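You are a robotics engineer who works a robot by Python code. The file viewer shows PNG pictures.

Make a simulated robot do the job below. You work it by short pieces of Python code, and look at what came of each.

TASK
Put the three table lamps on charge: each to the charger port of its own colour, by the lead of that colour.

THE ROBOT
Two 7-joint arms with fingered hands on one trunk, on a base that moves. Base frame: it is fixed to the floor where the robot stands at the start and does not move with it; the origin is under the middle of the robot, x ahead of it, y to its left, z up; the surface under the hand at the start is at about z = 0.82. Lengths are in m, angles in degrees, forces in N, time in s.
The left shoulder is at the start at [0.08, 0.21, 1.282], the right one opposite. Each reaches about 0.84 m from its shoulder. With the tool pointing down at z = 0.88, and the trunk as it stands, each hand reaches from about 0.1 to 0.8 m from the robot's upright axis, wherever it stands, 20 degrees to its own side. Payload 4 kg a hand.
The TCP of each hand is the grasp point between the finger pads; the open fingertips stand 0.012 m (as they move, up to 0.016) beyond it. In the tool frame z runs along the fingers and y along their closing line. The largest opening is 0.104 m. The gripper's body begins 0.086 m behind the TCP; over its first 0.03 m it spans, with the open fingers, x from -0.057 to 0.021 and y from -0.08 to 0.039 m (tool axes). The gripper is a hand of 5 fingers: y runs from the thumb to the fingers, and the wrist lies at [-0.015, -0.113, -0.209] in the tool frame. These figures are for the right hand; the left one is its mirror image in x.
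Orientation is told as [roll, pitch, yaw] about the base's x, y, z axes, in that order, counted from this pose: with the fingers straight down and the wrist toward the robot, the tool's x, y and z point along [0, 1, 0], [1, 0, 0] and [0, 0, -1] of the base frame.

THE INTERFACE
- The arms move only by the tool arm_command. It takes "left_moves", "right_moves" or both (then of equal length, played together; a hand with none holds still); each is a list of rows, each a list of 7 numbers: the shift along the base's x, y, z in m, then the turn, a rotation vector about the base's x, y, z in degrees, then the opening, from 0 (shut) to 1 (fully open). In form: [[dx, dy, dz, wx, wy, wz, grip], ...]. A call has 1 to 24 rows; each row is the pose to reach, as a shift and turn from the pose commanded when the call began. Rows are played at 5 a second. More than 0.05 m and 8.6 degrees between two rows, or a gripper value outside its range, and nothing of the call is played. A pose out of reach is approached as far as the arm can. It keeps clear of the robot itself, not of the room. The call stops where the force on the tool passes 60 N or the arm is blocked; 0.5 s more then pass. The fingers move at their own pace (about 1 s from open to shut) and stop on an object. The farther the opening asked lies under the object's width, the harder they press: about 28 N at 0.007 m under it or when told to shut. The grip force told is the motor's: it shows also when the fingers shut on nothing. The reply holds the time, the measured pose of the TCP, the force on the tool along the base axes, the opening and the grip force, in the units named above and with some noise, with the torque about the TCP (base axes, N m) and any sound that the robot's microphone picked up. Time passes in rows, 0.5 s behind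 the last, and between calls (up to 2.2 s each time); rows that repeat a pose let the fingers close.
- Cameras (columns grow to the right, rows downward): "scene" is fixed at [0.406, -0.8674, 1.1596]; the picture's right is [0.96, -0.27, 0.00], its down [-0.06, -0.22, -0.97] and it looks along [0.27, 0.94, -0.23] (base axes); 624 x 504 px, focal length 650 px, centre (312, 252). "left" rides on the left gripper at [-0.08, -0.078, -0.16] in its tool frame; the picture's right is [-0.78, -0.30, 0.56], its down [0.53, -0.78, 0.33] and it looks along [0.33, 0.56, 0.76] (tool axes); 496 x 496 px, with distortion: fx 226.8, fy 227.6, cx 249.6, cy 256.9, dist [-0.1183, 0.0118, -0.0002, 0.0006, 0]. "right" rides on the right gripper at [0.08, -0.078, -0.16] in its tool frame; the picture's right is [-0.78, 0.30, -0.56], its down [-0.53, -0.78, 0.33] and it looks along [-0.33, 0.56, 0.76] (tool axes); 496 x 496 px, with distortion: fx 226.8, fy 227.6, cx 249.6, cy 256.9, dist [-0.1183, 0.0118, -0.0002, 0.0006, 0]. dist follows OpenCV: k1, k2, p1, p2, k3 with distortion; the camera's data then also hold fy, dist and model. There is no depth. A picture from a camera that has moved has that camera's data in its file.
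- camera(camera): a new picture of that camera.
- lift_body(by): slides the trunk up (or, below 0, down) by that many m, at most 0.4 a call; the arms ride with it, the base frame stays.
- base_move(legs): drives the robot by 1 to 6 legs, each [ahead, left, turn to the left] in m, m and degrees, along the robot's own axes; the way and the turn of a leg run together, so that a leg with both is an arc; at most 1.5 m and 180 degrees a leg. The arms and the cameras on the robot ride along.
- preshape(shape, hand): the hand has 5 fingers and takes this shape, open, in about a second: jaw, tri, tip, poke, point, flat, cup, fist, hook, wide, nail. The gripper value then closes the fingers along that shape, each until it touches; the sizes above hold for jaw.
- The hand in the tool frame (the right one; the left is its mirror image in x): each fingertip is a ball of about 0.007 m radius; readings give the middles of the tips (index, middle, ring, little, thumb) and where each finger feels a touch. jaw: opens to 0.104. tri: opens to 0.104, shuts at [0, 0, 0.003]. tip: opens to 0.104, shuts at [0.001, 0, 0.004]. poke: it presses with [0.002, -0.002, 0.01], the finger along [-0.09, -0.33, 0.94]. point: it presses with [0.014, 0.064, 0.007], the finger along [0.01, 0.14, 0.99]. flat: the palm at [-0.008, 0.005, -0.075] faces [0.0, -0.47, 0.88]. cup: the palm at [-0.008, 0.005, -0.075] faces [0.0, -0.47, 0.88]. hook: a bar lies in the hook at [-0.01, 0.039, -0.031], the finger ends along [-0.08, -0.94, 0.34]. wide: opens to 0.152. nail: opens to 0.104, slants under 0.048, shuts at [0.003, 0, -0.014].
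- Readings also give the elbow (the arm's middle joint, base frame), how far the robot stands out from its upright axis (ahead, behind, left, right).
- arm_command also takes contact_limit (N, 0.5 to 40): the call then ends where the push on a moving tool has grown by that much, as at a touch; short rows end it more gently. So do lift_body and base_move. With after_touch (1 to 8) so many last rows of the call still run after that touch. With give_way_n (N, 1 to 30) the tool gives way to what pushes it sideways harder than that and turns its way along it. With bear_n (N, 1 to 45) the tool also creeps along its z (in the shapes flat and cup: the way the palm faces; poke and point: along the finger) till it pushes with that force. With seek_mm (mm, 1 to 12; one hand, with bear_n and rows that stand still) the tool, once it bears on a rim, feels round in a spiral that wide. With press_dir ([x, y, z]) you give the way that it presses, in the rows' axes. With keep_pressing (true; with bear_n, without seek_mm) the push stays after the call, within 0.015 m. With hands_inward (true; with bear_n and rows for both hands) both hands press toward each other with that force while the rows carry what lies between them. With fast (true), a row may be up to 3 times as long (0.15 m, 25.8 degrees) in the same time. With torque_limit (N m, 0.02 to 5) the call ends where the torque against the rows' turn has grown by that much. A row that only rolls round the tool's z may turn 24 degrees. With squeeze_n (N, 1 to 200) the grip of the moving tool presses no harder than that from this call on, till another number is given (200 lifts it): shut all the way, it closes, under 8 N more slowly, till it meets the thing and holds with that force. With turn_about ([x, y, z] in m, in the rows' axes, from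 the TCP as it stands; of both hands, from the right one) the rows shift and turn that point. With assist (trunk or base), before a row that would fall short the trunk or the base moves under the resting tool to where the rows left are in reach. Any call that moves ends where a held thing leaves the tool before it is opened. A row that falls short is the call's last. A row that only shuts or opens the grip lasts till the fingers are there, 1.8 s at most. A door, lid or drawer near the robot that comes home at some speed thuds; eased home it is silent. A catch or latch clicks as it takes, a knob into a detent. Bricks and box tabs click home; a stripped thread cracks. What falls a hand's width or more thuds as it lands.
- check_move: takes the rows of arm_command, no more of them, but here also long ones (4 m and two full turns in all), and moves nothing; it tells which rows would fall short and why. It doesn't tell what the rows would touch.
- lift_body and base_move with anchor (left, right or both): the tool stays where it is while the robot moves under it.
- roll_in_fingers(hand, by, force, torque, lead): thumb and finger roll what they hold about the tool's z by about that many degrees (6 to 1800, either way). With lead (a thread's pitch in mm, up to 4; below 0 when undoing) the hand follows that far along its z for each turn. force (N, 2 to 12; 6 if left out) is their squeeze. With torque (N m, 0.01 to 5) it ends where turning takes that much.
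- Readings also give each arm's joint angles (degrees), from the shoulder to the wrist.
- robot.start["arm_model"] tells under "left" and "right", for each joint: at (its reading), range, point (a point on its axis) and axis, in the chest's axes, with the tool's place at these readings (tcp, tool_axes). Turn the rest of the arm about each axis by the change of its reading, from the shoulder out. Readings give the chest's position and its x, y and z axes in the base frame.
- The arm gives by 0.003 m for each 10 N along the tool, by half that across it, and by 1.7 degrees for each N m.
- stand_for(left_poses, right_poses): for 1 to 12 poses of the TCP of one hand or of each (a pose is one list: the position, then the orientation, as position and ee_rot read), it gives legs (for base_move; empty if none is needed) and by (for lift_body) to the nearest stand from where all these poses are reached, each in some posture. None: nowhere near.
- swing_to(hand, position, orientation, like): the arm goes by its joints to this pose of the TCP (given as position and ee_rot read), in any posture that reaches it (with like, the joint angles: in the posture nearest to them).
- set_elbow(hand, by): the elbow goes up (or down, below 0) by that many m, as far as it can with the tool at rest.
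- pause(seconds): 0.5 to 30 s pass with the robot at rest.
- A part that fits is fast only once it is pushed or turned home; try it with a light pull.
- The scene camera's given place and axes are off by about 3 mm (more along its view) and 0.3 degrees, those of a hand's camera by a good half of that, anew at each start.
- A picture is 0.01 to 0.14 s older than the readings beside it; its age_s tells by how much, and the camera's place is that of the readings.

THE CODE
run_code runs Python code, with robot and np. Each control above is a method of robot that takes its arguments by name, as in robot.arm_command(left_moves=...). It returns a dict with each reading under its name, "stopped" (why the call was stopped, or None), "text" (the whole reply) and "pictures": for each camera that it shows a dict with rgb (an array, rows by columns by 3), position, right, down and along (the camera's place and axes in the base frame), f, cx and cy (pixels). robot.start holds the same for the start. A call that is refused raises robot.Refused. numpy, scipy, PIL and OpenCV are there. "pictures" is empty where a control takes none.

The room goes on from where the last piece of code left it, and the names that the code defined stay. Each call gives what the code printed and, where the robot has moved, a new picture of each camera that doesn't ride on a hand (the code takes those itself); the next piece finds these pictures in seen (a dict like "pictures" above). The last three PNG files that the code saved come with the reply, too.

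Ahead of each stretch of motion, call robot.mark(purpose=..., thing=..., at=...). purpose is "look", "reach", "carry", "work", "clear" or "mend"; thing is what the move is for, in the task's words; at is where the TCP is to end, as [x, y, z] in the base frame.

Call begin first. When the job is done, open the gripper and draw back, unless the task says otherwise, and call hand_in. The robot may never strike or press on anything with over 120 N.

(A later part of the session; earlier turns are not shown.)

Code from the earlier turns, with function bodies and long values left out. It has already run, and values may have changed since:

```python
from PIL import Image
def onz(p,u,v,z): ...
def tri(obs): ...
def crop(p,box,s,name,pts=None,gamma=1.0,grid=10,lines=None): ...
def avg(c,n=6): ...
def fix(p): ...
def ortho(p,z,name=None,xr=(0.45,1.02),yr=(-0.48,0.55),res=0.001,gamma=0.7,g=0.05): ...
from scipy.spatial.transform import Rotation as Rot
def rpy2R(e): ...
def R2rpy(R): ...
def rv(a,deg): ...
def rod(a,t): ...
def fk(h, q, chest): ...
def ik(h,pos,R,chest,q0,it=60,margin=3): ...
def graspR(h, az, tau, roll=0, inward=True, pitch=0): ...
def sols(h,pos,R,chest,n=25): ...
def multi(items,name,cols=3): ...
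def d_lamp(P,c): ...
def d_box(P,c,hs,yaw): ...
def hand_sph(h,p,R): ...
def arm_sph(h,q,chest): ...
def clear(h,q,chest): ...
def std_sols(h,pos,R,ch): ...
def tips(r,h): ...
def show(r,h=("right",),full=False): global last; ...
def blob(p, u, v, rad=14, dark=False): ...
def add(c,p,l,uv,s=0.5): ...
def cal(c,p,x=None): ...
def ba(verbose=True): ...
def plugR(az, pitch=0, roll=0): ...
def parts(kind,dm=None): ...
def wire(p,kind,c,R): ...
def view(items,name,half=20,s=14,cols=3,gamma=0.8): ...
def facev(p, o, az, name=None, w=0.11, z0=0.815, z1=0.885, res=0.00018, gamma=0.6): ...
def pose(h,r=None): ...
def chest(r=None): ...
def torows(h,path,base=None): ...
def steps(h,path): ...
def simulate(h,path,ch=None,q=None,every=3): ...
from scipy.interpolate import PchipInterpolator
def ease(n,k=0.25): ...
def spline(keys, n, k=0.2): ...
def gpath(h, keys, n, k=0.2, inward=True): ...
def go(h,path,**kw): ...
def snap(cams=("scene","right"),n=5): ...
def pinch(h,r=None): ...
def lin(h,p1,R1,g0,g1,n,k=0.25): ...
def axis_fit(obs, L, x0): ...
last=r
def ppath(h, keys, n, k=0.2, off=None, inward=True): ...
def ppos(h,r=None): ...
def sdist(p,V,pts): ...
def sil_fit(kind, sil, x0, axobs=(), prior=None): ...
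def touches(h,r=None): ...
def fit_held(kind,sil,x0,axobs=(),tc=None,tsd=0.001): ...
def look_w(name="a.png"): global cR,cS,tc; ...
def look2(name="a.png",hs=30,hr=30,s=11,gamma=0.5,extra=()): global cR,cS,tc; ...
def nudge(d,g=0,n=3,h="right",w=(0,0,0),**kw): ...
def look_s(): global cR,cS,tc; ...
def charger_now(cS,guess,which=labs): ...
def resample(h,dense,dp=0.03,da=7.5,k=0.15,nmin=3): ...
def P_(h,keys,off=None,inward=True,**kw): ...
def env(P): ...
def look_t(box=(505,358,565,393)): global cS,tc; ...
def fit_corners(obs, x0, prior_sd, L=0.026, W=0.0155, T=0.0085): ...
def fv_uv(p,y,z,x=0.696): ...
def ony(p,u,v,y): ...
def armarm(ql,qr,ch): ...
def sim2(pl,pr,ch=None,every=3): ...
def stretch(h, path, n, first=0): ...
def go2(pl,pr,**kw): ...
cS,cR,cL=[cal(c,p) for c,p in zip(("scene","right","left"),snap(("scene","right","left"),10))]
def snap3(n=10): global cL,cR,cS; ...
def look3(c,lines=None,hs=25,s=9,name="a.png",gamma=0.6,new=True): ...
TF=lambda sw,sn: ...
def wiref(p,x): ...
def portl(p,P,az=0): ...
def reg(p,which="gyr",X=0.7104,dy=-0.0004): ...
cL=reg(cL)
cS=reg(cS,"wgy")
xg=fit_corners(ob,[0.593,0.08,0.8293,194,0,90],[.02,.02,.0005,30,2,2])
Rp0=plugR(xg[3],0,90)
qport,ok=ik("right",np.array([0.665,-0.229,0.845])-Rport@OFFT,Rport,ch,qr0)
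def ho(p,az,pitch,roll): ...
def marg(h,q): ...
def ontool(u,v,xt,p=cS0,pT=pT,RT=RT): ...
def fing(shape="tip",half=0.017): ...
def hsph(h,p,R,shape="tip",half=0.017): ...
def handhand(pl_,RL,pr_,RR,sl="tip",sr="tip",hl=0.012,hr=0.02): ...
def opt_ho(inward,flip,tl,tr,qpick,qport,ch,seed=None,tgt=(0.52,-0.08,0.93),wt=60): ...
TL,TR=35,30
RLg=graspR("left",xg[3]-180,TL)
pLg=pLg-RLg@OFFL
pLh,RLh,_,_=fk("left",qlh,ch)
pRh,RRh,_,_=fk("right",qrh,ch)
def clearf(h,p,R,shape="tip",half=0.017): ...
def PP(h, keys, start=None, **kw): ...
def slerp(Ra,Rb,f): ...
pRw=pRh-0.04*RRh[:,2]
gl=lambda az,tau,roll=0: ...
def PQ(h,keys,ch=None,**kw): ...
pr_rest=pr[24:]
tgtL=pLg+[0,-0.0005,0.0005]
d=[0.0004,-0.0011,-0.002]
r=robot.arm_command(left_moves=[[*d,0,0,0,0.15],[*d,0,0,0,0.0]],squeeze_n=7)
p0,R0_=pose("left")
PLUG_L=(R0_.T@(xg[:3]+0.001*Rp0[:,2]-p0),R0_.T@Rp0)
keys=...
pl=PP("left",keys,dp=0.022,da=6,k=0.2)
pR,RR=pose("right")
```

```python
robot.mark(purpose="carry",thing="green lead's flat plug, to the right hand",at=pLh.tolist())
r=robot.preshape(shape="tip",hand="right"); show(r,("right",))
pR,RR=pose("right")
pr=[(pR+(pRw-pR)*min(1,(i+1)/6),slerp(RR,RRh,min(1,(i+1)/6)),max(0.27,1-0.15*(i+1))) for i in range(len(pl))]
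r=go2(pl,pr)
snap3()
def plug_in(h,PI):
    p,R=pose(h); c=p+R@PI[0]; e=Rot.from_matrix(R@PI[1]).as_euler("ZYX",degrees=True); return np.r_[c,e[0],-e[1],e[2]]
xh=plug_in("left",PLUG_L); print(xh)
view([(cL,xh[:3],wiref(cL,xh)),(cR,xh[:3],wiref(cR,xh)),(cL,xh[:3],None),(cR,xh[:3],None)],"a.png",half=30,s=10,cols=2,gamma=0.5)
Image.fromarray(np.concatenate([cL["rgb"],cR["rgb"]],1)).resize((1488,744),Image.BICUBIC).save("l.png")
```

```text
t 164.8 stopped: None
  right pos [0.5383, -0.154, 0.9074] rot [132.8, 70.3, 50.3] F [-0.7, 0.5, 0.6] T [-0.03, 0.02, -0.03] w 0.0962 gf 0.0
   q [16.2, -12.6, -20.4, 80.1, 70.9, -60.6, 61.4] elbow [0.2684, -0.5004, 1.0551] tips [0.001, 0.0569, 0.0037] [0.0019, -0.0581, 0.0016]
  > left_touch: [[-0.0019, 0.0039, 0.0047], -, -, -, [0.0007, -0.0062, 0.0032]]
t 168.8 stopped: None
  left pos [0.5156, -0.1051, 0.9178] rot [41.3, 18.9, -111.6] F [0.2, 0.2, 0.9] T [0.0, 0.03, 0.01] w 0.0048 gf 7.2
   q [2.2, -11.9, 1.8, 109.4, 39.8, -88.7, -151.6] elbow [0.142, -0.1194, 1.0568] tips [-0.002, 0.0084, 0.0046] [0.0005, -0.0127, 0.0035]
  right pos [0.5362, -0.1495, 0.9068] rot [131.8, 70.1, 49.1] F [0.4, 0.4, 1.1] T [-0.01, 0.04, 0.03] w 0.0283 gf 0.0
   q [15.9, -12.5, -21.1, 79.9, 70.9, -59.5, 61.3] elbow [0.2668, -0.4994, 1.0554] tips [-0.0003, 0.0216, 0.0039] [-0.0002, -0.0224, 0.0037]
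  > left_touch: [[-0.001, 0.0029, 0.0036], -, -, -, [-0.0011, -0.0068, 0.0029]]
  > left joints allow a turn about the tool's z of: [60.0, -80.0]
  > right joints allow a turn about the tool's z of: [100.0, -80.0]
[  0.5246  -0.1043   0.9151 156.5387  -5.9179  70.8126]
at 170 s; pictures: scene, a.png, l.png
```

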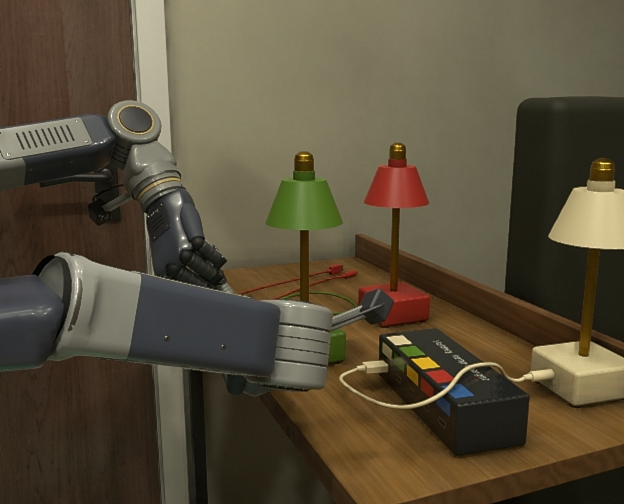

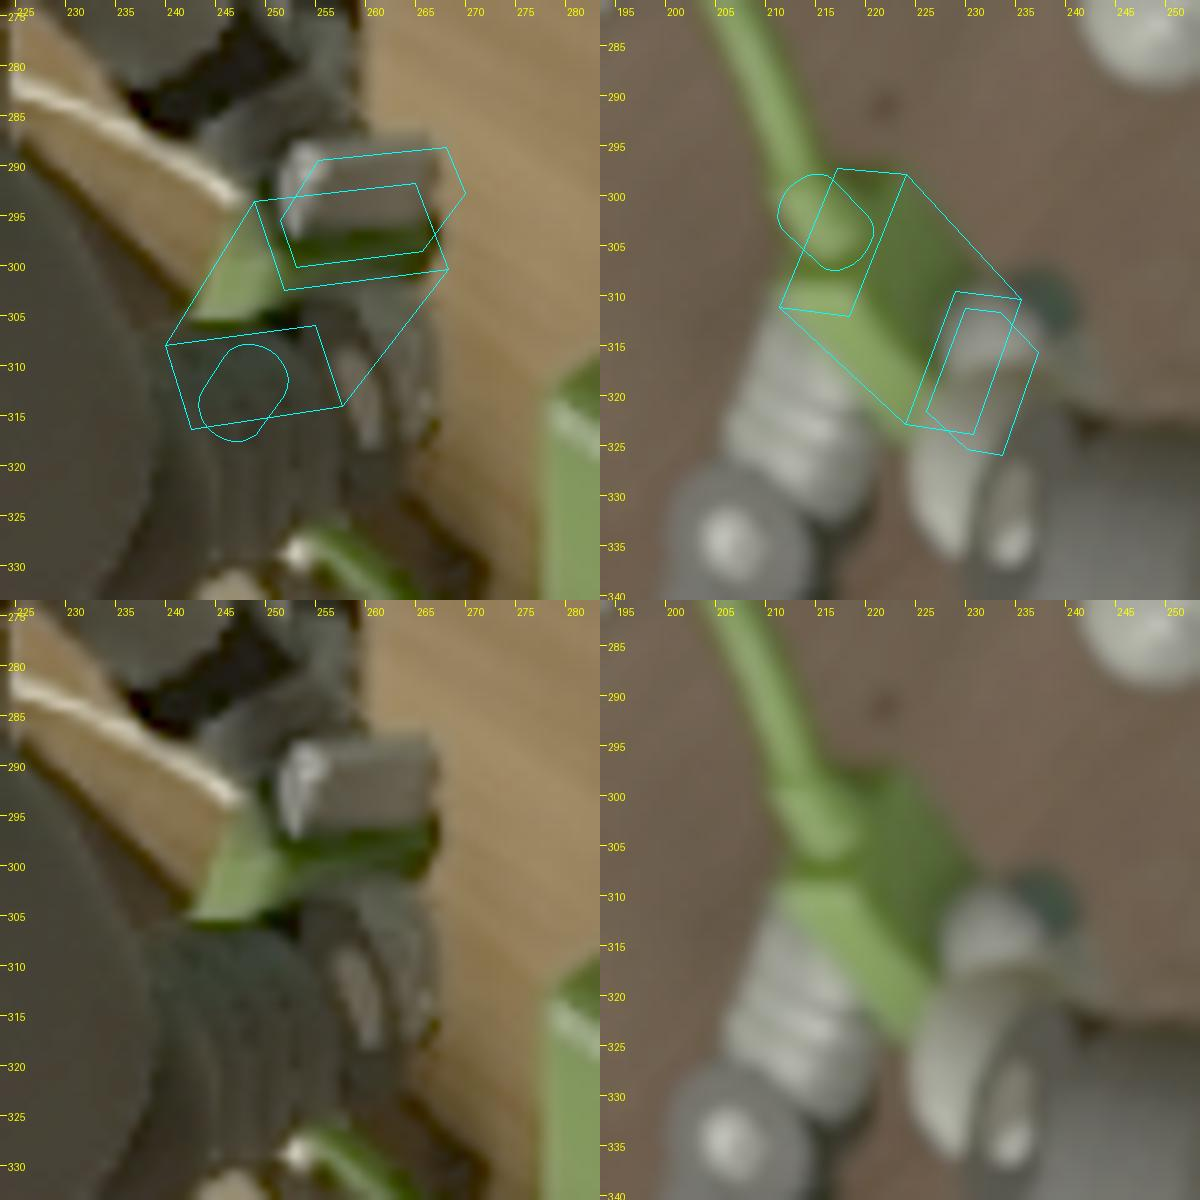

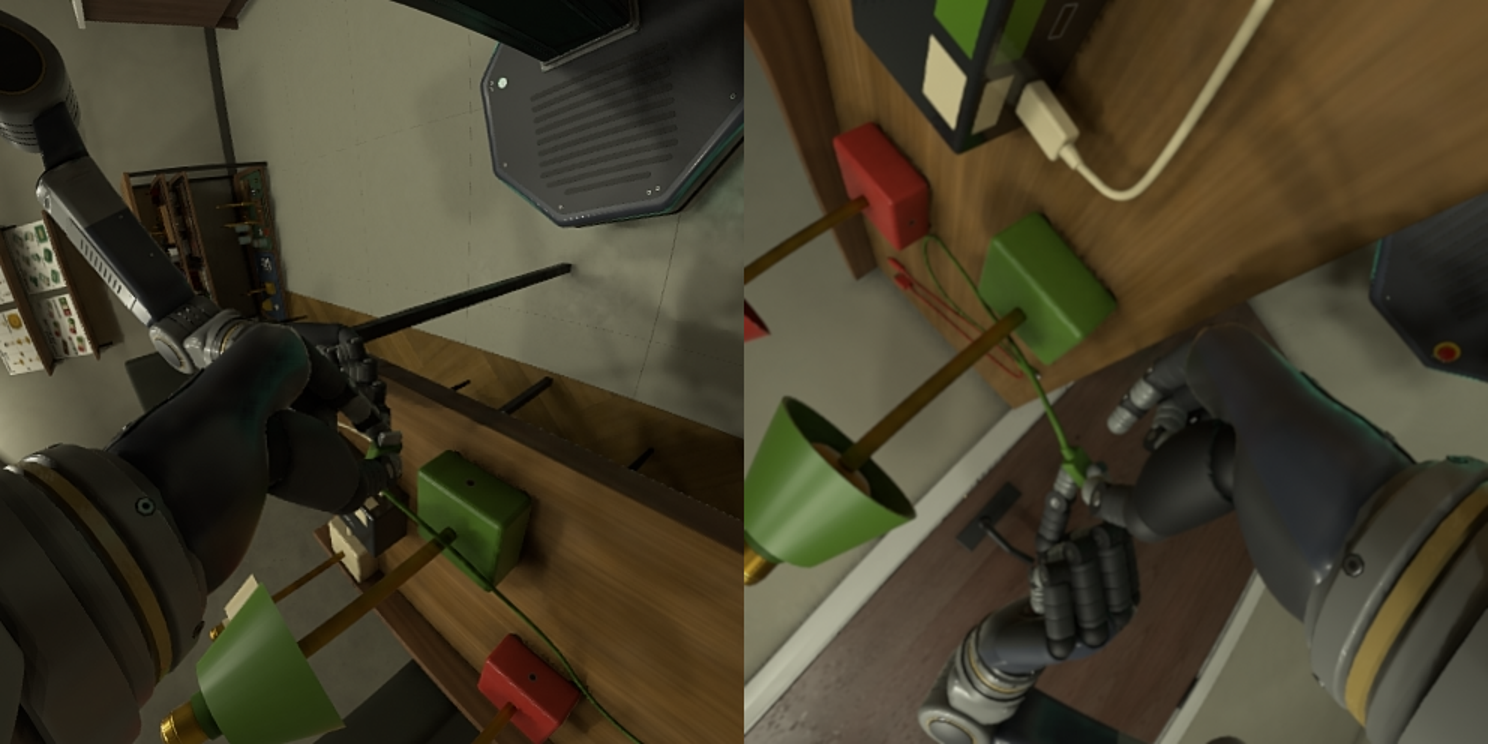

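```python
ob=[(cR,(-1,-1,-1),223.3,296.8),(cR,(-1,1,-1),218.3,309.6),(cR,(-1,1,1),210.8,309.6),(cR,(1,1,1),223.5,325),
    (cL,TF(1,-1),253.3,287.7),(cL,TF(-1,-1),266.3,286.5),(cL,(1,-1,1),267.3,300.7),(cL,(1,1,1),251.3,302)]
xh2=fit_corners(ob,xh,[.003,.003,.003,8,8,8])
view([(cL,xh[:3],wiref(cL,xh2)),(cR,xh[:3],wiref(cR,xh2))],"a.png",half=30,s=10,cols=2,gamma=0.5)
Rh=plugR(*xh2[3:]); print("left tips in plug",((tips(last,"left")[[0,4]]-xh2[:3])@Rh*1000).round(1))
RRt=Rh@rv(np.array([1.,0,0]),180)@graspR("right",0,TR); pRt=xh2[:3]-0.0068*Rh[:,0]-RRt@[0.001,0,0.0035]
pL_,RL_=pose("left"); print(pRt,np.degrees(Rot.from_matrix(RRt@pose("right")[1].T).magnitude()),handhand(pL_,RL_,pRt,RRt,hl=0.0115,hr=0.02))
```

```text
fit [  0.5238  -0.1023   0.915  163.9083  -1.0476  66.1072] res [ 0.1  0.  -0.4  0.1  0.2  0.3  0.7 -0.5 -0.5  0.7  0.4  0.6  0.8 -0.7
 -0.8 -0.1 -0.1  0.3 -0.   0.4  0.2 -0.2] sd [0.0004 0.0005 0.0002 0.8297 0.8283 1.2021]
left tips in plug [[  6.3   0.7 -12.2]
 [  3.2   1.4   8.8]]
[ 0.5303 -0.1076  0.9137] 10.607175734159593 (0.0067, 'thumb0', 'thumb0')
at 170 s; pictures: a.png
```

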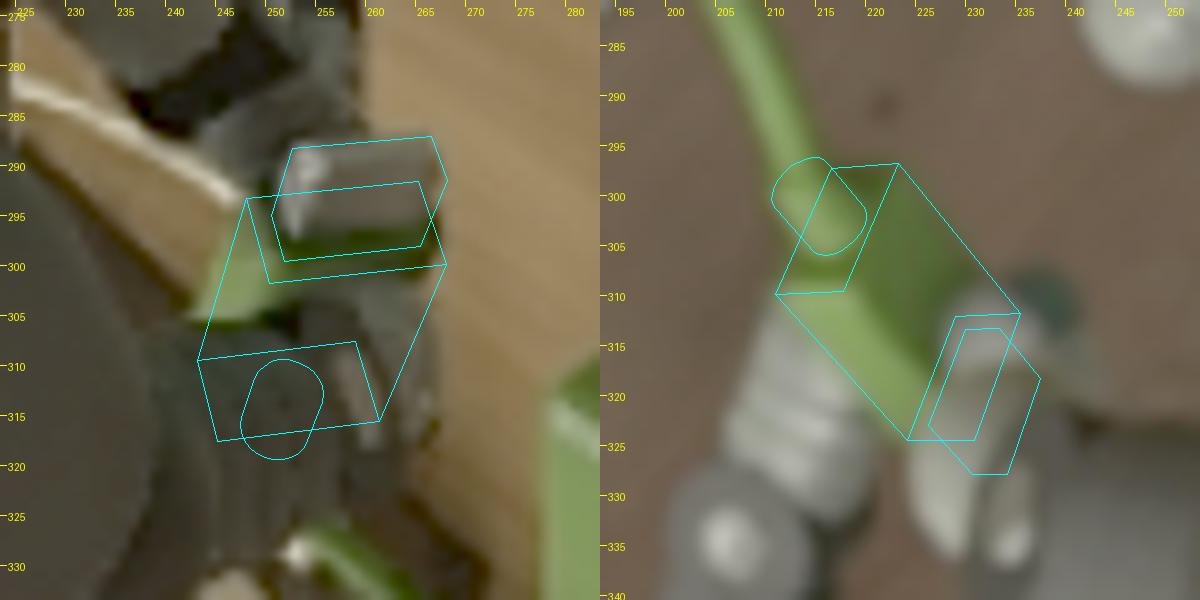

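```python
xh3=0.65*xh2+0.35*xh; Rh=plugR(*xh3[3:])
RRt=Rh@rv(np.array([1.,0,0]),180)@graspR("right",0,TR); pRt=xh3[:3]-0.0068*Rh[:,0]-RRt@[0.001,0,0.0035]
robot.mark(purpose="reach",thing="green lead's flat plug, taken over by the right hand",at=pRt.tolist())
p0,R0_=pose("right"); mid=pRt-0.018*RRt[:,2]
path=[(p0+(mid-p0)*0.35,slerp(R0_,RRt,0.45),0.27),(p0+(mid-p0)*0.75,slerp(R0_,RRt,0.85),0.26),(mid,RRt,0.25),(pRt-0.009*RRt[:,2],RRt,0.25),(pRt-0.003*RRt[:,2],RRt,0.25),(pRt,RRt,0.25)]
r=go("right",path,contact_limit=3)
snap3(); print("right tips in plug",((tips(last,"right")[[0,4]]-xh3[:3])@Rh*1000).round(1))
view([(cL,xh[:3],wiref(cL,xh3)),(cR,xh[:3],wiref(cR,xh3)),(cL,xh[:3],None),(cR,xh[:3],None)],"a.png",half=30,s=10,cols=2,gamma=0.5)
```

```text
t 172.4 stopped: None
  right pos [0.5317, -0.1106, 0.914] rot [143.2, 67.6, 65.4] F [0.6, 0.8, 0.1] T [0.0, -0.03, -0.04] w 0.0275 gf 0.0
   q [12.5, -4.7, -27.4, 72.0, 79.5, -57.8, 60.8] elbow [0.3081, -0.5054, 1.0481] tips [0.0007, 0.0198, 0.0048] [0.0002, -0.0205, 0.0029]
  > left_touch: [[-0.0008, 0.003, 0.0045], -, -, -, [0.0, -0.0064, 0.0031]]
  > right joints allow a turn about the tool's z of: [90.0, -70.0]
right tips in plug [[ -7.7 -19.3  -0.4]
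 [ -8.4  21.   -2.4]]
at 173 s; pictures: scene, a.png
```

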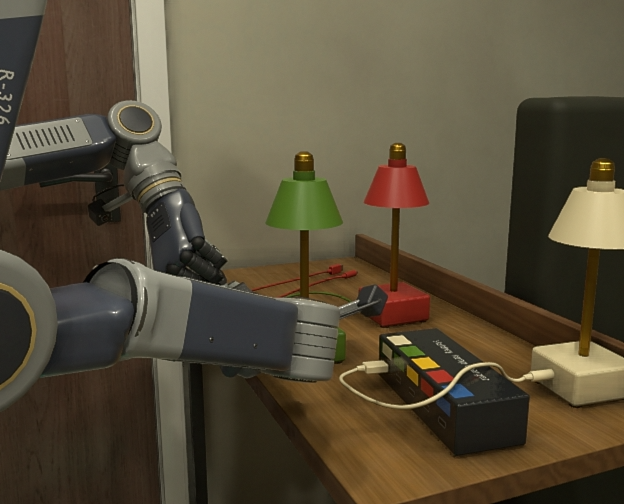

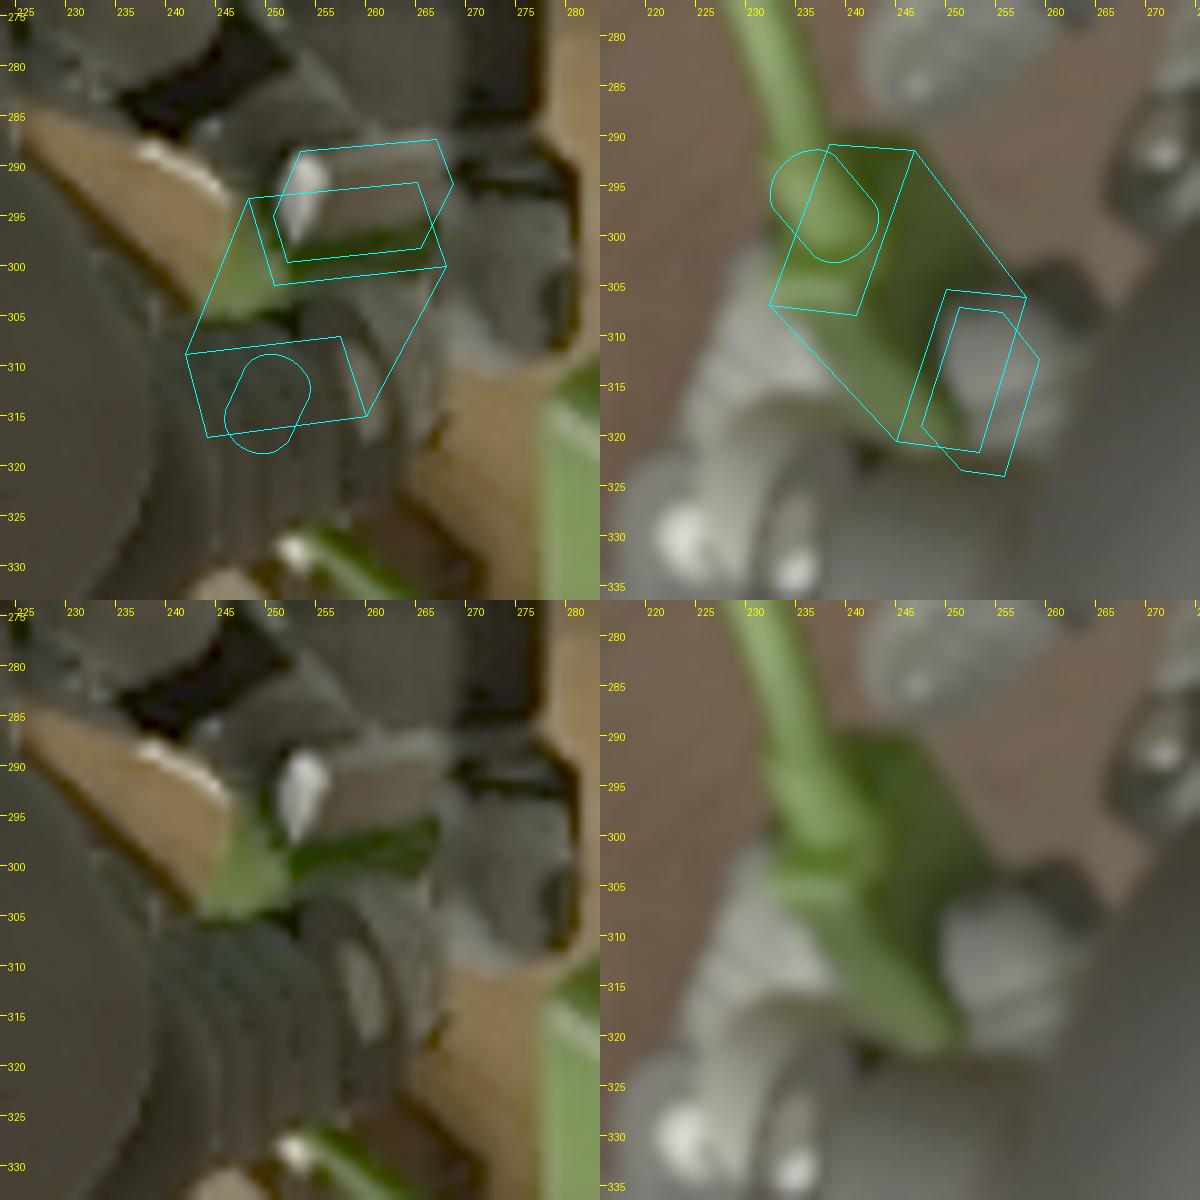

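```python
d=(Rh@np.array([0.001,-0.0013,0.0012])).tolist()
r=robot.arm_command(right_moves=[[*d,0,0,0,0.21],[*d,0,0,0,0.0]],squeeze_n=8); show(r,("left","right"))
snap3(); print("right tips in plug",((tips(last,"right")[[0,4]]-xh3[:3])@Rh*1000).round(1))
view([(cL,xh[:3],wiref(cL,xh3)),(cR,xh[:3],wiref(cR,xh3))],"a.png",half=30,s=10,cols=2,gamma=0.5)
```

```text
t 174.2 stopped: None
  left pos [0.5158, -0.105, 0.9174] rot [41.1, 18.8, -111.6] F [0.3, 0.8, -0.8] T [-0.01, 0.02, 0.03] w 0.0046 gf 7.0
   q [2.2, -11.9, 1.8, 109.3, 39.8, -88.7, -151.6] elbow [0.142, -0.1194, 1.0568] tips [-0.0009, 0.007, 0.0043] [-0.001, -0.0127, 0.003]
  right pos [0.5311, -0.1076, 0.9136] rot [143.2, 67.6, 65.4] F [-1.4, 0.0, -0.2] T [-0.02, 0.03, 0.02] w 0.0126 gf 7.8
   q [12.4, -4.5, -27.6, 71.8, 79.8, -57.5, 60.9] elbow [0.3098, -0.5019, 1.0476] tips [0.0015, 0.0121, 0.0036] [0.0003, -0.0139, 0.0035]
  > left_touch: [[-0.0004, 0.0029, 0.0037], -, -, -, [-0.0003, -0.0074, 0.0028]]
  > right_touch: [[0.0011, 0.0084, 0.0042], -, -, -, [-0.0006, -0.0077, 0.0032]]
  > right joints allow a turn about the tool's z of: [90.0, -70.0]
right tips in plug [[ -7.5 -13.    1.2]
 [ -6.6  13.1   0.5]]
at 174 s; pictures: scene, a.png
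```

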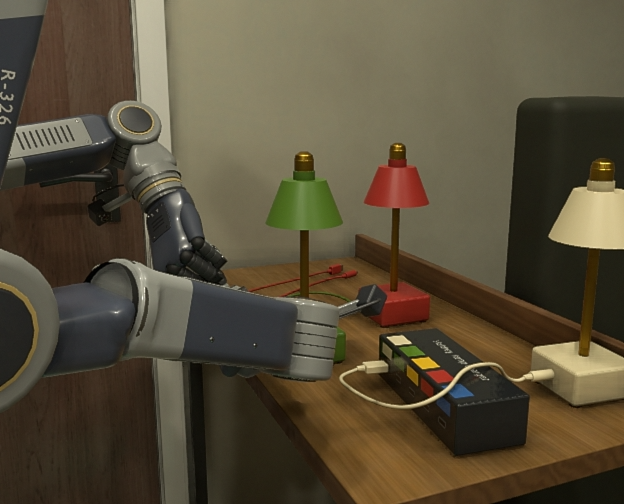

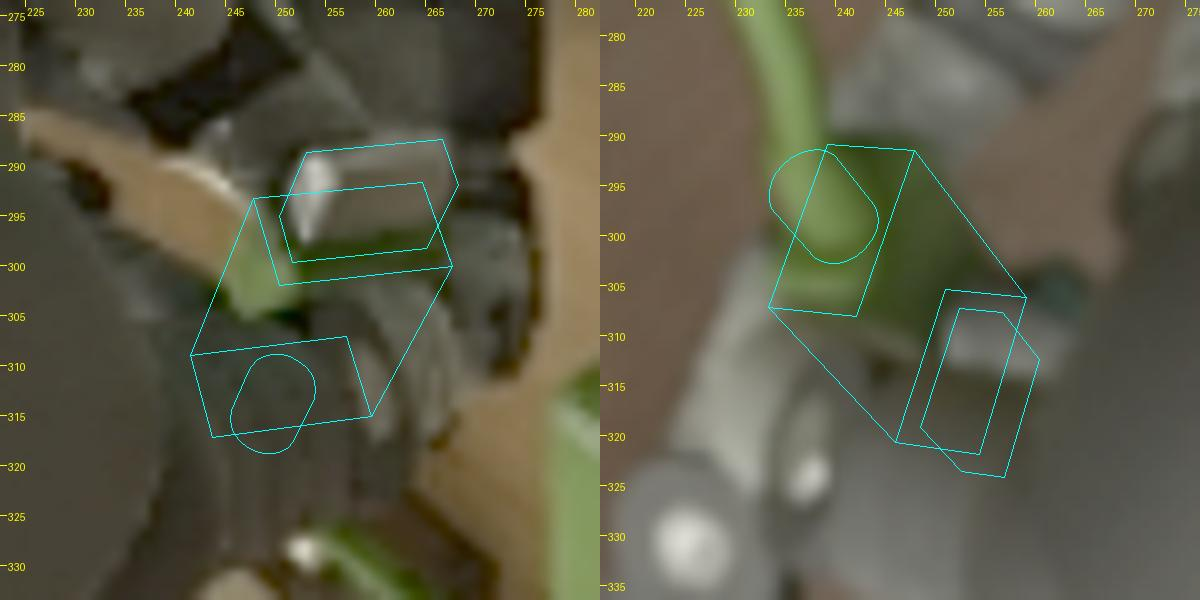

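```python
ch=chest(); p0,R0_=pose("right"); qa,_=ik("right",p0,R0_,ch,last["right_joint angles"])
PLUG_R=(R0_.T@(xh3[:3]-p0),R0_.T@Rh@rv(np.array([1.,0,0]),180))
offR=pinch("right")
Re=graspR("right",0,TR); pe=np.array([0.657,-0.229,0.8465])-Re@offR
qe,_=ik("right",pe,Re,ch,qport); print(qa.round(),qe.round())
ss=np.linspace(0,1,301)[1:]
Pk=PchipInterpolator([0,0.25,0.55,0.85,1],[p0,[0.535,-0.145,0.915],[0.575,-0.195,0.905],[0.635,-0.226,0.878],pe])(ss)
dense=[]
for s,p in zip(ss,Pk):
    f=np.interp(s,[0,0.06,0.92,1],[0,0.02,0.99,1]); dense.append((p,fk("right",qa+(qe-qa)*f+np.array([0,0,0,0,0,-6,0])*np.sin(np.pi*f),ch)[1],0))
pr=resample("right",dense,dp=0.03,da=7.5,k=0.1); print(len(pr),steps("right",pr))
pL,RL=pose("left"); pLc=np.array([0.752,-0.236,0.897]); RLc=gl(104,0,5)
keys=[(0,pL,RL,0.2),(0.8,pL-0.04*RL[:,2],RL,0.2),(2.6,np.array([0.495,-0.08,1.01]),gl(25,20,-16),0.1),(4.6,np.array([0.525,-0.12,1.075]),gl(75,8,-16),0),(6,np.array([0.60,-0.205,1.085]),gl(100,0,-16),0),(7.2,np.array([0.705,-0.235,1.0]),gl(103,0,-6),0),(8.3,pLc,RLc,0)]
pl=[(pL,RL,0.18)]+PP("left",keys,dp=0.04,da=7.5,k=0.12)
pr2=[(p0,R0_,0)]*3+pr
n=max(len(pl),len(pr2)+3); pl=[pl[0]]+stretch("left",pl[1:],n-1); pr2+=[pr2[-1]]*(n-len(pr2)); print(n)
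sim2(pl,pr2,every=3)
print([handhand(a[0],a[1],b[0],b[1],hl=0.017,hr=0.014) for a,b in zip(pl,pr2)][:30:2])
print(min(clearf("left",p,R) for p,R,g in pl[:-2]),min(clearf("right",p,R) for p,R,g in pr2))
```

```text
[ 12.  -4. -28.  71.  80. -57.  61.] [  4.  -4. -19.  89.  23. -44. -78.]
30 [0.013  7.7484]
left rows 32 max step [0.0375 7.7031]
36
0 True True [   2.  -12.    2.  109.   40.  -89. -151.] [ 12.  -4. -28.  71.  80. -57.  61.] [(0.078, 'lamp_g', 'hand'), (0.029, 'base_g', 'hand'), (0.05, 'hand', 'hand')]
3 True True [   4.  -15.    4.  117.   41.  -95. -149.] [ 13.  -4. -27.  72.  79. -58.  60.] [(0.103, 'lamp_g', 'hand'), (0.031, 'base_g', 'hand'), (0.088, 'hand', 'hand')]
6 True True [   8.  -11.    6.  117.   49. -101. -132.] [ 13.  -4. -25.  75.  73. -62.  48.] [(0.087, 'lamp_g', 'hand'), (0.036, 'table', 'hand'), (0.117, 'hand', 'hand')]
9 True True [  12.   -9.    7.  117.   55. -102. -116.] [ 14.  -2. -23.  78.  66. -66.  33.] [(0.074, 'lamp_g', 'hand'), (0.035, 'table', 'hand'), (0.137, 'hand', 'hand')]
12 True True [ 15.  -9.   8. 118.  58. -99. -97.] [ 14.  -1. -22.  82.  59. -68.  18.] [(0.067, 'lamp_g', 'hand'), (0.049, 'table', 'hand'), (0.156, 'hand', 'hand')]
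15 True True [ 14. -14.   4. 128.  52. -88. -76.] [ 15.   0. -22.  85.  53. -70.   3.] [(0.07, 'lamp_g', 'hand'), (0.064, 'table', 'hand'), (0.145, 'hand', 'hand')]
18 True True [ 11. -17.  -7. 137.  31. -76. -49.] [ 15.   1. -22.  88.  48. -70. -12.] [(0.076, 'lamp_g', 'hand'), (0.056, 'charger', 'hand'), (0.119, 'hand', 'hand')]
21 True True [  5. -14. -27. 138.  -4. -73. -12.] [ 14.   1. -22.  92.  41. -68. -28.] [(0.073, 'lamp_g', 'hand'), (0.058, 'charger', 'hand'), (0.103, 'hand', 'hand')]
24 True True [ -3.   4. -45. 127. -27. -85.  27.] [ 14.  -0. -23.  94.  35. -64. -44.] [(0.075, 'lamp_g', 'hand'), (0.062, 'charger', 'hand'), (0.085, 'hand', 'hand')]
27 True True [-11.  24. -44. 106. -20. -89.  45.] [ 12.  -3. -24.  94.  29. -57. -61.] [(0.079, 'lamp_g', 'hand'), (0.063, 'charger', 'hand'), (0.054, 'hand', 'hand')]
30 True True [-15.  33. -40.  82. -11. -80.  50.] [ 10.  -5. -25.  93.  22. -48. -75.] [(0.086, 'lamp_g', 'hand'), (0.058, 'charger', 'hand'), (0.041, 'hand', 'hand')]
33 True True [-18.  39. -37.  60.  -3. -70.  50.] [ 10.  -4. -25.  89.  23. -44. -79.] [(0.066, 'lamp_g', 'fore'), (0.039, 'charger', 'hand'), (0.042, 'hand', 'hand')]
35 True True [-20.  40. -37.  54.  -1. -66.  50.] [ 10.  -4. -25.  89.  23. -44. -79.] [(0.057, 'lamp_g', 'fore'), (0.039, 'charger', 'hand'), (0.038, 'wrist', 'hand')]
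worst [(0.057, 'lamp_g', 'fore', 35), (0.029, 'base_g', 'hand', 0), (0.036, 'hand', 'wrist', 29)]
[(0.0049, 'thumb0', 'thumb0'), (0.0168, 'thumb0', 'thumb0'), (0.0336, 'index0', 'thumb0'), (0.0433, 'index0', 'thumb0'), (0.0572, 'index0', 'thumb0'), (0.0757, 'index0', 'thumb0'), (0.0985, 'index0', 'thumb0'), (0.1245, 'index0', 'thumb0'), (0.1301, 'index2', 'body'), (0.1159, 'index2', 'body'), (0.1067, 'index2', 'body'), (0.0973, 'thumb0', 'body'), (0.0728, 'thumb1', 'body'), (0.0398, 'thumb0', 'body'), (0.0223, 'thumb0', 'body')]
(0.029, 'charger', 'index0') (0.017, 'table', 'index0')
at 174 s; pictures: none, as the robot has not moved
```

```python
ph=np.array([0.678,-0.229,0.845])-Re@offR; qh,_=ik("right",ph,Re,ch,qe); print(clearf("right",ph,Re,half=0.014))
for y in (-0.236,-0.215):
  for az,roll in ((104,5),(104,12),(90,12),(80,15)):
    R_=gl(az,0,roll); p_=np.array([0.755,y,0.8885]); q_,ok=ik("left",p_,R_,ch,[-20,40,-37,54,-1,-66,50])
    print(y,az,roll,ok,q_.round(),handhand(p_,R_,ph,Re,hl=0.008,hr=0.014),armarm(q_,qh,ch),clear("left",q_,ch))
```

```text
(0.009, 'charger', 'thumb0')
-0.236 104 5 True [-20.  41. -37.  51.  -1. -65.  50.] (0.0194, 'thumb2', 'body') (0.021, 'hand', 'hand') (0.052, 'charger', 'hand')
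-0.236 104 12 True [-22.  46. -34.  45.   6. -67.  46.] (0.0261, 'thumb2', 'body') (0.031, 'hand', 'hand') (0.048, 'charger', 'hand')
-0.236 90 12 True [-19.  45. -36.  46.  13. -64.  29.] (0.0244, 'thumb2', 'body') (0.03, 'hand', 'hand') (0.04, 'lamp_g', 'fore')
-0.236 80 15 True [-19.  48. -36.  42.  20. -63.  16.] (0.0281, 'thumb2', 'body') (0.035, 'hand', 'hand') (0.032, 'lamp_g', 'fore')
-0.215 104 5 True [-17.  39. -37.  54.  -1. -64.  48.] (0.0188, 'thumb2', 'body') (0.021, 'hand', 'hand') (0.044, 'lamp_g', 'fore')
-0.215 104 12 True [-19.  44. -34.  47.   7. -67.  43.] (0.0262, 'thumb2', 'body') (0.032, 'hand', 'hand') (0.038, 'lamp_g', 'fore')
-0.215 90 12 True [-16.  44. -36.  48.  13. -64.  27.] (0.0255, 'thumb2', 'lit0') (0.032, 'hand', 'hand') (0.029, 'lamp_g', 'fore')
-0.215 80 15 True [-16.  47. -36.  43.  21. -64.  13.] (0.0286, 'thumb2', 'lit0') (0.037, 'hand', 'hand') (0.019, 'lamp_g', 'fore')
at 174 s; pictures: none, as the robot has not moved
```

```python
pLc=np.array([0.755,-0.236,0.897]); RLc=gl(104,0,11)
keys=[(0,pL,RL,0.2),(0.8,pL-0.04*RL[:,2],RL,0.2),(2.6,np.array([0.495,-0.08,1.01]),gl(25,20,-16),0.1),(4.6,np.array([0.525,-0.12,1.08]),gl(75,8,-16),0),(6,np.array([0.605,-0.205,1.095]),gl(100,0,-14),0),(7.2,np.array([0.72,-0.235,1.015]),gl(103,0,0),0),(8.3,pLc,RLc,0)]
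pl=[(pL,RL,0.18)]+PP("left",keys,dp=0.04,da=7.5,k=0.12)
pr2=[(p0,R0_,0)]*3+pr
n=max(len(pl),len(pr2)+3); pl=[pl[0]]+stretch("left",pl[1:],n-1); pr2+=[pr2[-1]]*(n-len(pr2)); print(n)
sim2(pl,pr2,every=50)
print(min(handhand(a[0],a[1],b[0],b[1],hl=0.01,hr=0.014) for a,b in zip(pl[4:],pr2[4:])))
robot.mark(purpose="carry",thing="green lead's flat plug, to the green port",at=pe.tolist())
r=go2(pl[:20],pr2[:20])
snap3(4)
Image.fromarray(np.concatenate([cL["rgb"],cR["rgb"]],1)).resize((1488,744),Image.BICUBIC).save("l.png")
```

```text
left rows 33 max step [0.0351 7.6955]
36
0 True True [   2.  -12.    2.  109.   40.  -89. -151.] [ 12.  -4. -28.  71.  80. -57.  61.] [(0.078, 'lamp_g', 'hand'), (0.029, 'base_g', 'hand'), (0.05, 'hand', 'hand')]
35 True True [-22.  45. -31.  47.   4. -68.  45.] [ 10.  -4. -25.  89.  23. -44. -79.] [(0.054, 'lamp_g', 'fore'), (0.039, 'charger', 'hand'), (0.052, 'hand', 'hand')]
worst [(0.054, 'lamp_g', 'fore', 35), (0.029, 'base_g', 'hand', 0), (0.05, 'hand', 'hand', 0)]
(0.0342, 'index0', 'thumb0')
t 179.6 stopped: None
  left pos [0.5218, -0.1106, 1.0747] rot [9.6, -15.7, -20.2] F [0.1, 0.1, 0.5] T [-0.02, 0.02, 0.0] w 0.0001 gf 7.0
   q [9.7, -16.0, -17.8, 139.7, 14.5, -74.3, -32.5] elbow [0.1281, -0.1317, 1.0597] tips [-0.0018, 0.0048, 0.0044] [-0.0002, -0.0049, 0.0027]
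  right pos [0.5772, -0.1981, 0.9036] rot [36.8, 1.5, 48.1] F [0.0, 0.5, 0.1] T [0.02, -0.02, -0.01] w 0.0127 gf 7.9
   q [13.1, 0.4, -20.1, 90.0, 45.6, -69.7, -18.4] elbow [0.335, -0.4972, 1.0422] tips [0.0015, 0.0121, 0.0036] [0.0003, -0.0139, 0.0035]
  > right_touch: [[0.0009, 0.0095, 0.0032], -, -, -, [-0.0001, -0.008, 0.0028]]
  > left joints allow a turn about the tool's z of: [60.0, -190.0]
  > right joints allow a turn about the tool's z of: [180.0, -150.0]
at 180 s; pictures: scene, l.png
```

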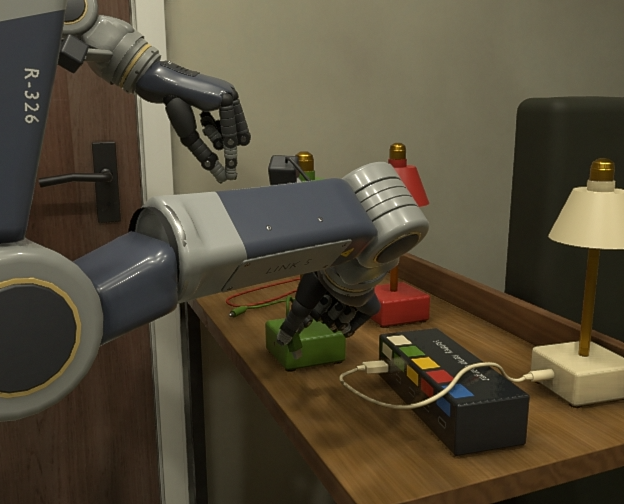

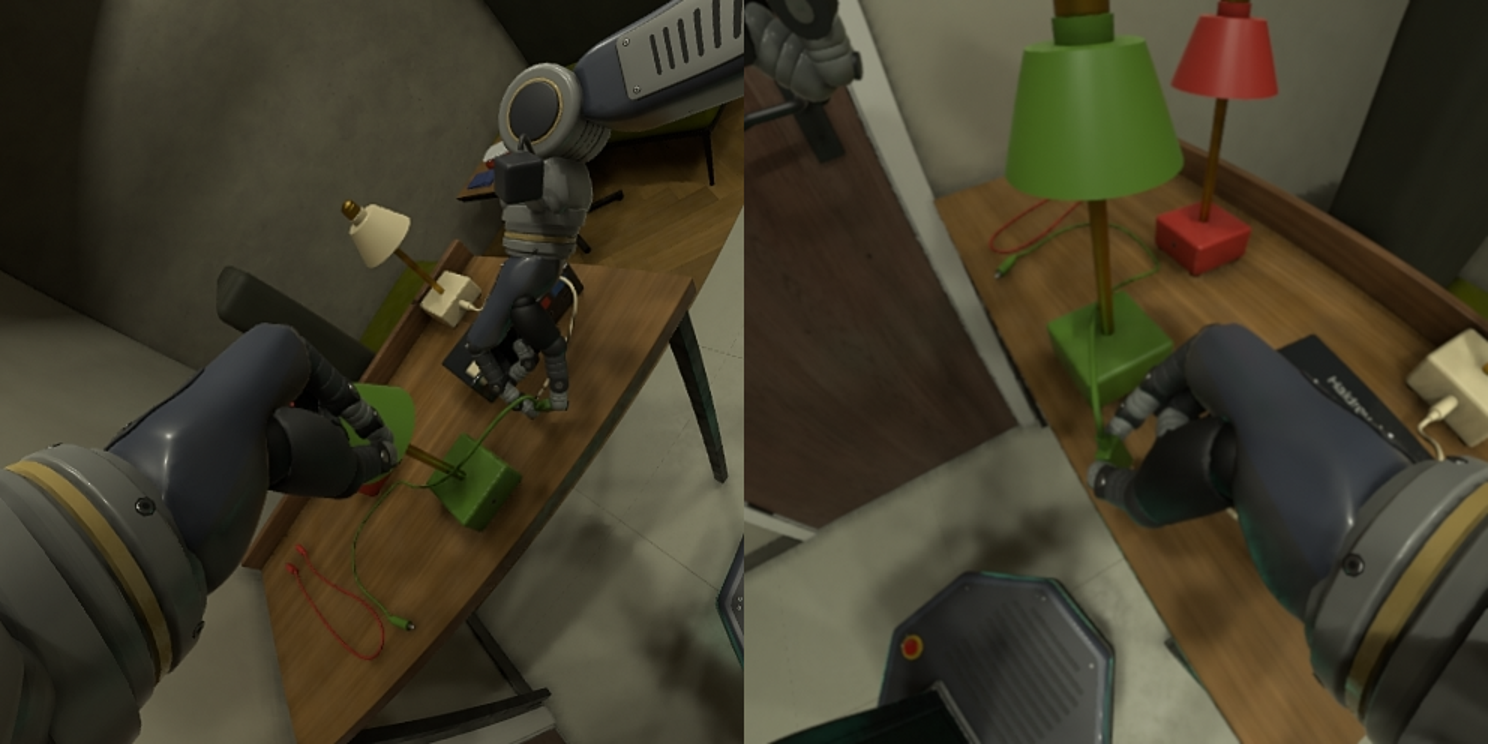

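```python
r=go2(pl[20:],pr2[20:])
robot.mark(purpose="work",thing="charger, held down for plugging",at=[0.755,-0.236,0.887])
rows=[[0,0,-0.004,0,0,0,0],[0,0,-0.007,0,0,0,0]]+[[0,0,-0.008,0,0,0,0]]*4
r=robot.arm_command(left_moves=rows,bear_n=17,press_dir=[0,0,-1],keep_pressing=True); show(r,("left","right"))
xr=plug_in("right",PLUG_R); print(xr)
PG=np.array([0.6964,-0.229,0.845])
look3(xr[:3]+[0.008,0,0],hs=28,s=10)
Image.fromarray(np.concatenate([cL["rgb"],cR["rgb"]],1)).resize((1488,744),Image.BICUBIC).save("l.png")
```

```text
t 183.3 stopped: None
  left pos [0.7537, -0.2374, 0.8968] rot [0.1, 10.7, 14.1] F [1.0, 1.6, 0.1] T [-0.03, -0.01, -0.04] w 0.0001 gf 6.7
   q [-22.0, 43.8, -32.5, 49.4, 3.3, -69.3, 45.7] elbow [0.4177, -0.0921, 1.117] tips [-0.0018, 0.0048, 0.0044] [-0.0002, -0.0049, 0.0027]
  right pos [0.6567, -0.2275, 0.8492] rot [-29.8, -0.1, 89.7] F [-0.7, 1.4, 0.1] T [0.0, 0.02, 0.01] w 0.0127 gf 7.9
   q [7.5, -4.6, -22.4, 89.2, 22.6, -43.7, -78.3] elbow [0.3108, -0.5036, 1.0451] tips [0.0015, 0.0121, 0.0036] [0.0003, -0.0139, 0.0035]
  > right_touch: [[0.0015, 0.0092, 0.0039], -, -, -, [-0.0005, -0.0077, 0.0026]]
  > left joints allow a turn about the tool's z of: [80.0, -40.0]
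  > right joints allow a turn about the tool's z of: [40.0, -50.0]
t 184.7 stopped: None
  left pos [0.7584, -0.2378, 0.8888] rot [-0.3, 9.9, 13.9] F [-0.7, 3.4, 17.1] T [-0.06, -0.03, 0.04] w 0.0001 gf 7.0
   q [-22.5, 43.9, -32.4, 46.9, 2.8, -66.3, 46.1] elbow [0.4147, -0.0912, 1.1151] tips [-0.0016, 0.0016, 0.0031] [0.0012, -0.0086, 0.0036]
  right pos [0.6545, -0.2277, 0.8499] rot [-29.9, -0.1, 89.7] F [-0.3, -0.3, 1.0] T [0.01, -0.01, 0.0] w 0.0127 gf 8.2
   q [7.5, -4.4, -22.4, 89.0, 22.7, -43.7, -78.3] elbow [0.3134, -0.5052, 1.0458] tips [0.0015, 0.0121, 0.0036] [0.0003, -0.0139, 0.0035]
  > left_touch: [[-0.0044, 0.0014, 0.0085], -, -, -, -]
  > right_touch: [[0.0003, 0.0089, 0.0043], -, -, -, [-0.0003, -0.0081, 0.003]]
  > left joints allow a turn about the tool's z of: [80.0, -40.0]
[ 0.6625 -0.2286  0.8472 -0.0085 -0.3714  0.13  ]
at 185 s; pictures: scene, a.png, l.png
```

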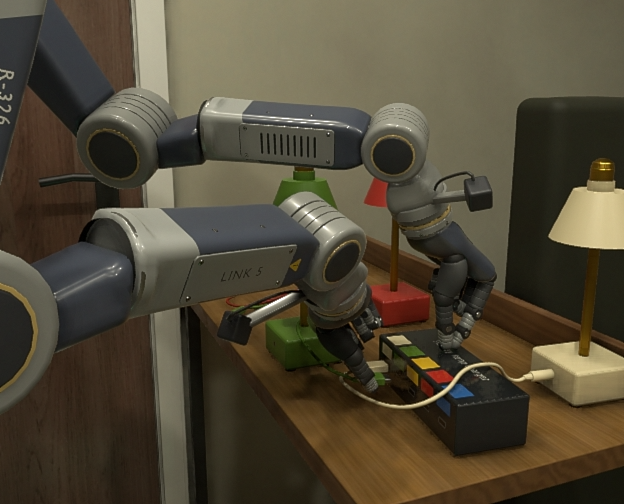

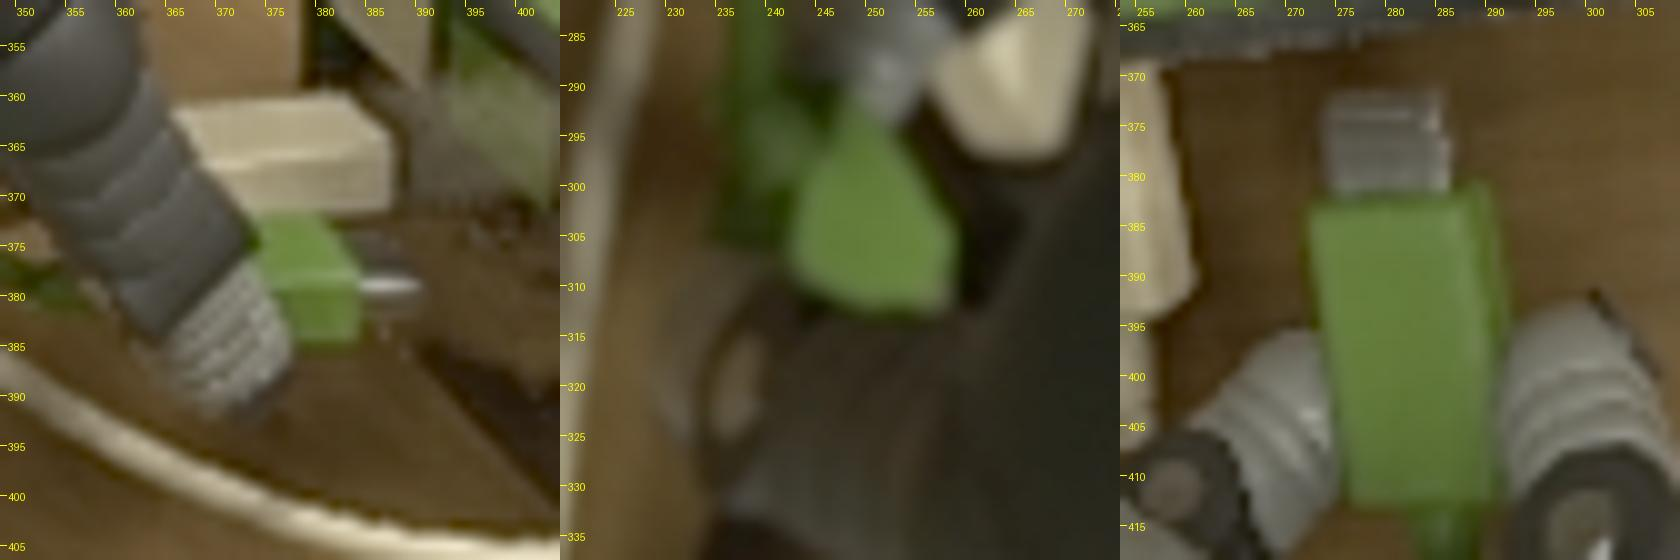

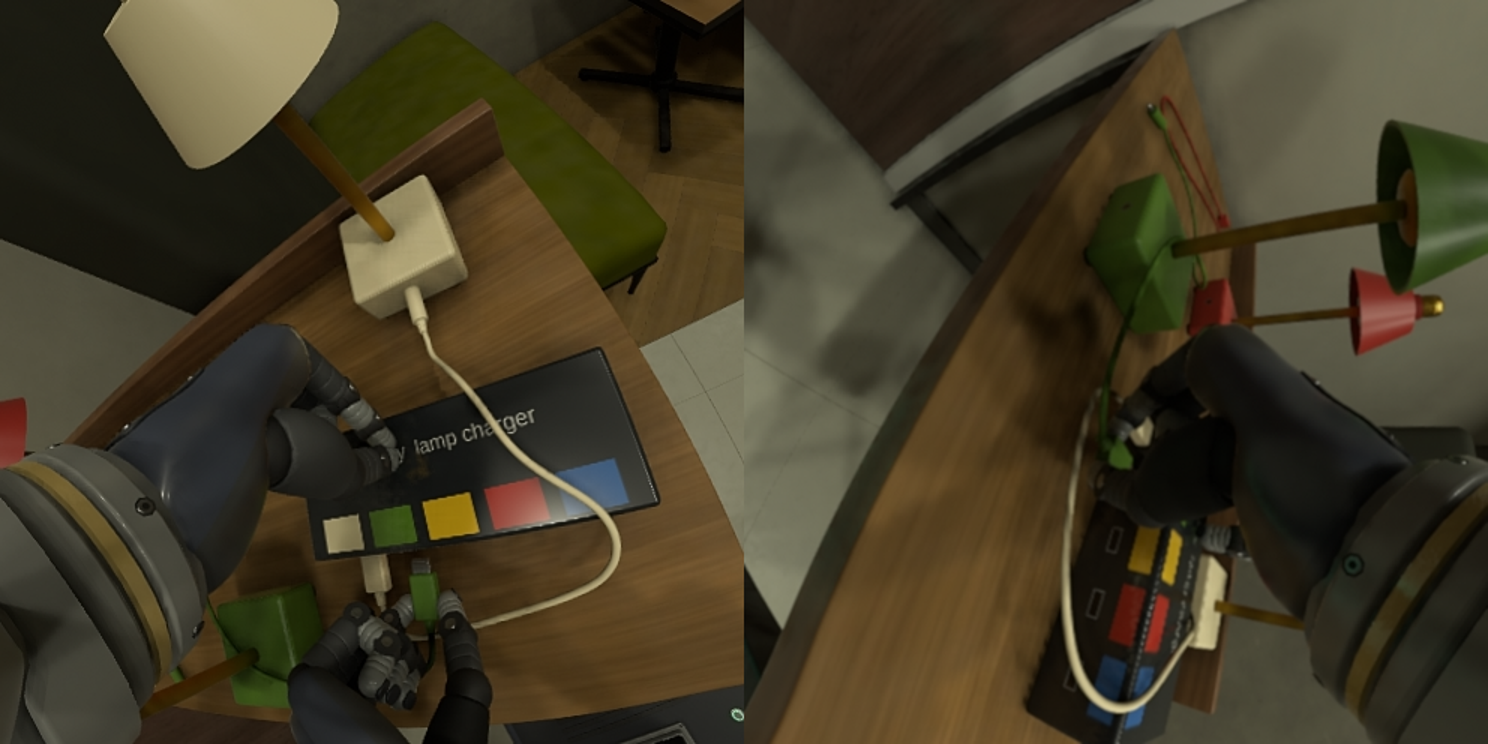

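```python
cLr=reg(cL,"wgy"); cSr=reg(cS,"wgy")
ob=[(cSr,(1,1,1),379.3,371.7),(cSr,(1,-1,1),384.4,377.7),(cSr,(1,-1,-1),384.2,385),(cSr,TF(-1,1),390.5,378.5),
    (cLr,(1,1,1),272.2,382.6),(cLr,(1,-1,-1),290.2,380.3),(cLr,TF(1,1),273.7,372),(cLr,TF(-1,-1),285.8,371.2),(cLr,(-1,1,1),275.8,413),
    (cR,(-1,1,1),247.5,290),(cR,(1,1,1),258.7,304.3),(cR,(-1,-1,1),242.2,307.5)]
x=fit_corners(ob,xr,[.01,.01,.01,15,15,15])
R=plugR(*x[3:]); print("tip",x[:3]+R[:,0]*0.0225,"tips in plug",((tips(last,"right")[[0,4]]-x[:3])@R*1000).round(1))
cL,cS=cLr,cSr; PG=np.array([0.6954,-0.229,0.845])
look3(xr[:3]+[0.008,0,0],lines=lambda p:portl(p,PG)+wiref(p,x),hs=28,s=10,new=False)
```

```text
reg [-1.6 -0.7  4.3] res [-0.4 -0.  -0.3  0.   0.5  0.1 -0.3 -0.1  0.9]
reg [-0.2  0.1 -0.1] res [-0.4  0.   0.6 -0.  -0.3 -0.  -0.   0.  -0. ]
fit [ 0.6631 -0.2276  0.8481 -0.4782 -5.575   1.8236] res [ 0.4  0.1  0.3 -0.1 -0.5 -0.5  1.1 -0.1 -0.2  0.9 -0.2  0.3 -0.9  0.7
  0.1 -0.4  0.5 -0.5  0.8  0.3 -1.6  0.8 -0.2 -0.8  0.   0.   0.  -0.
 -0.1  0. ] sd [0.0001 0.0002 0.0002 0.5249 0.6597 1.1727]
tip [ 0.6855 -0.2278  0.8459] tips in plug [[ -7.9  11.9  -3.2]
 [ -6.9 -14.1  -1.6]]
at 185 s; pictures: a.png
```

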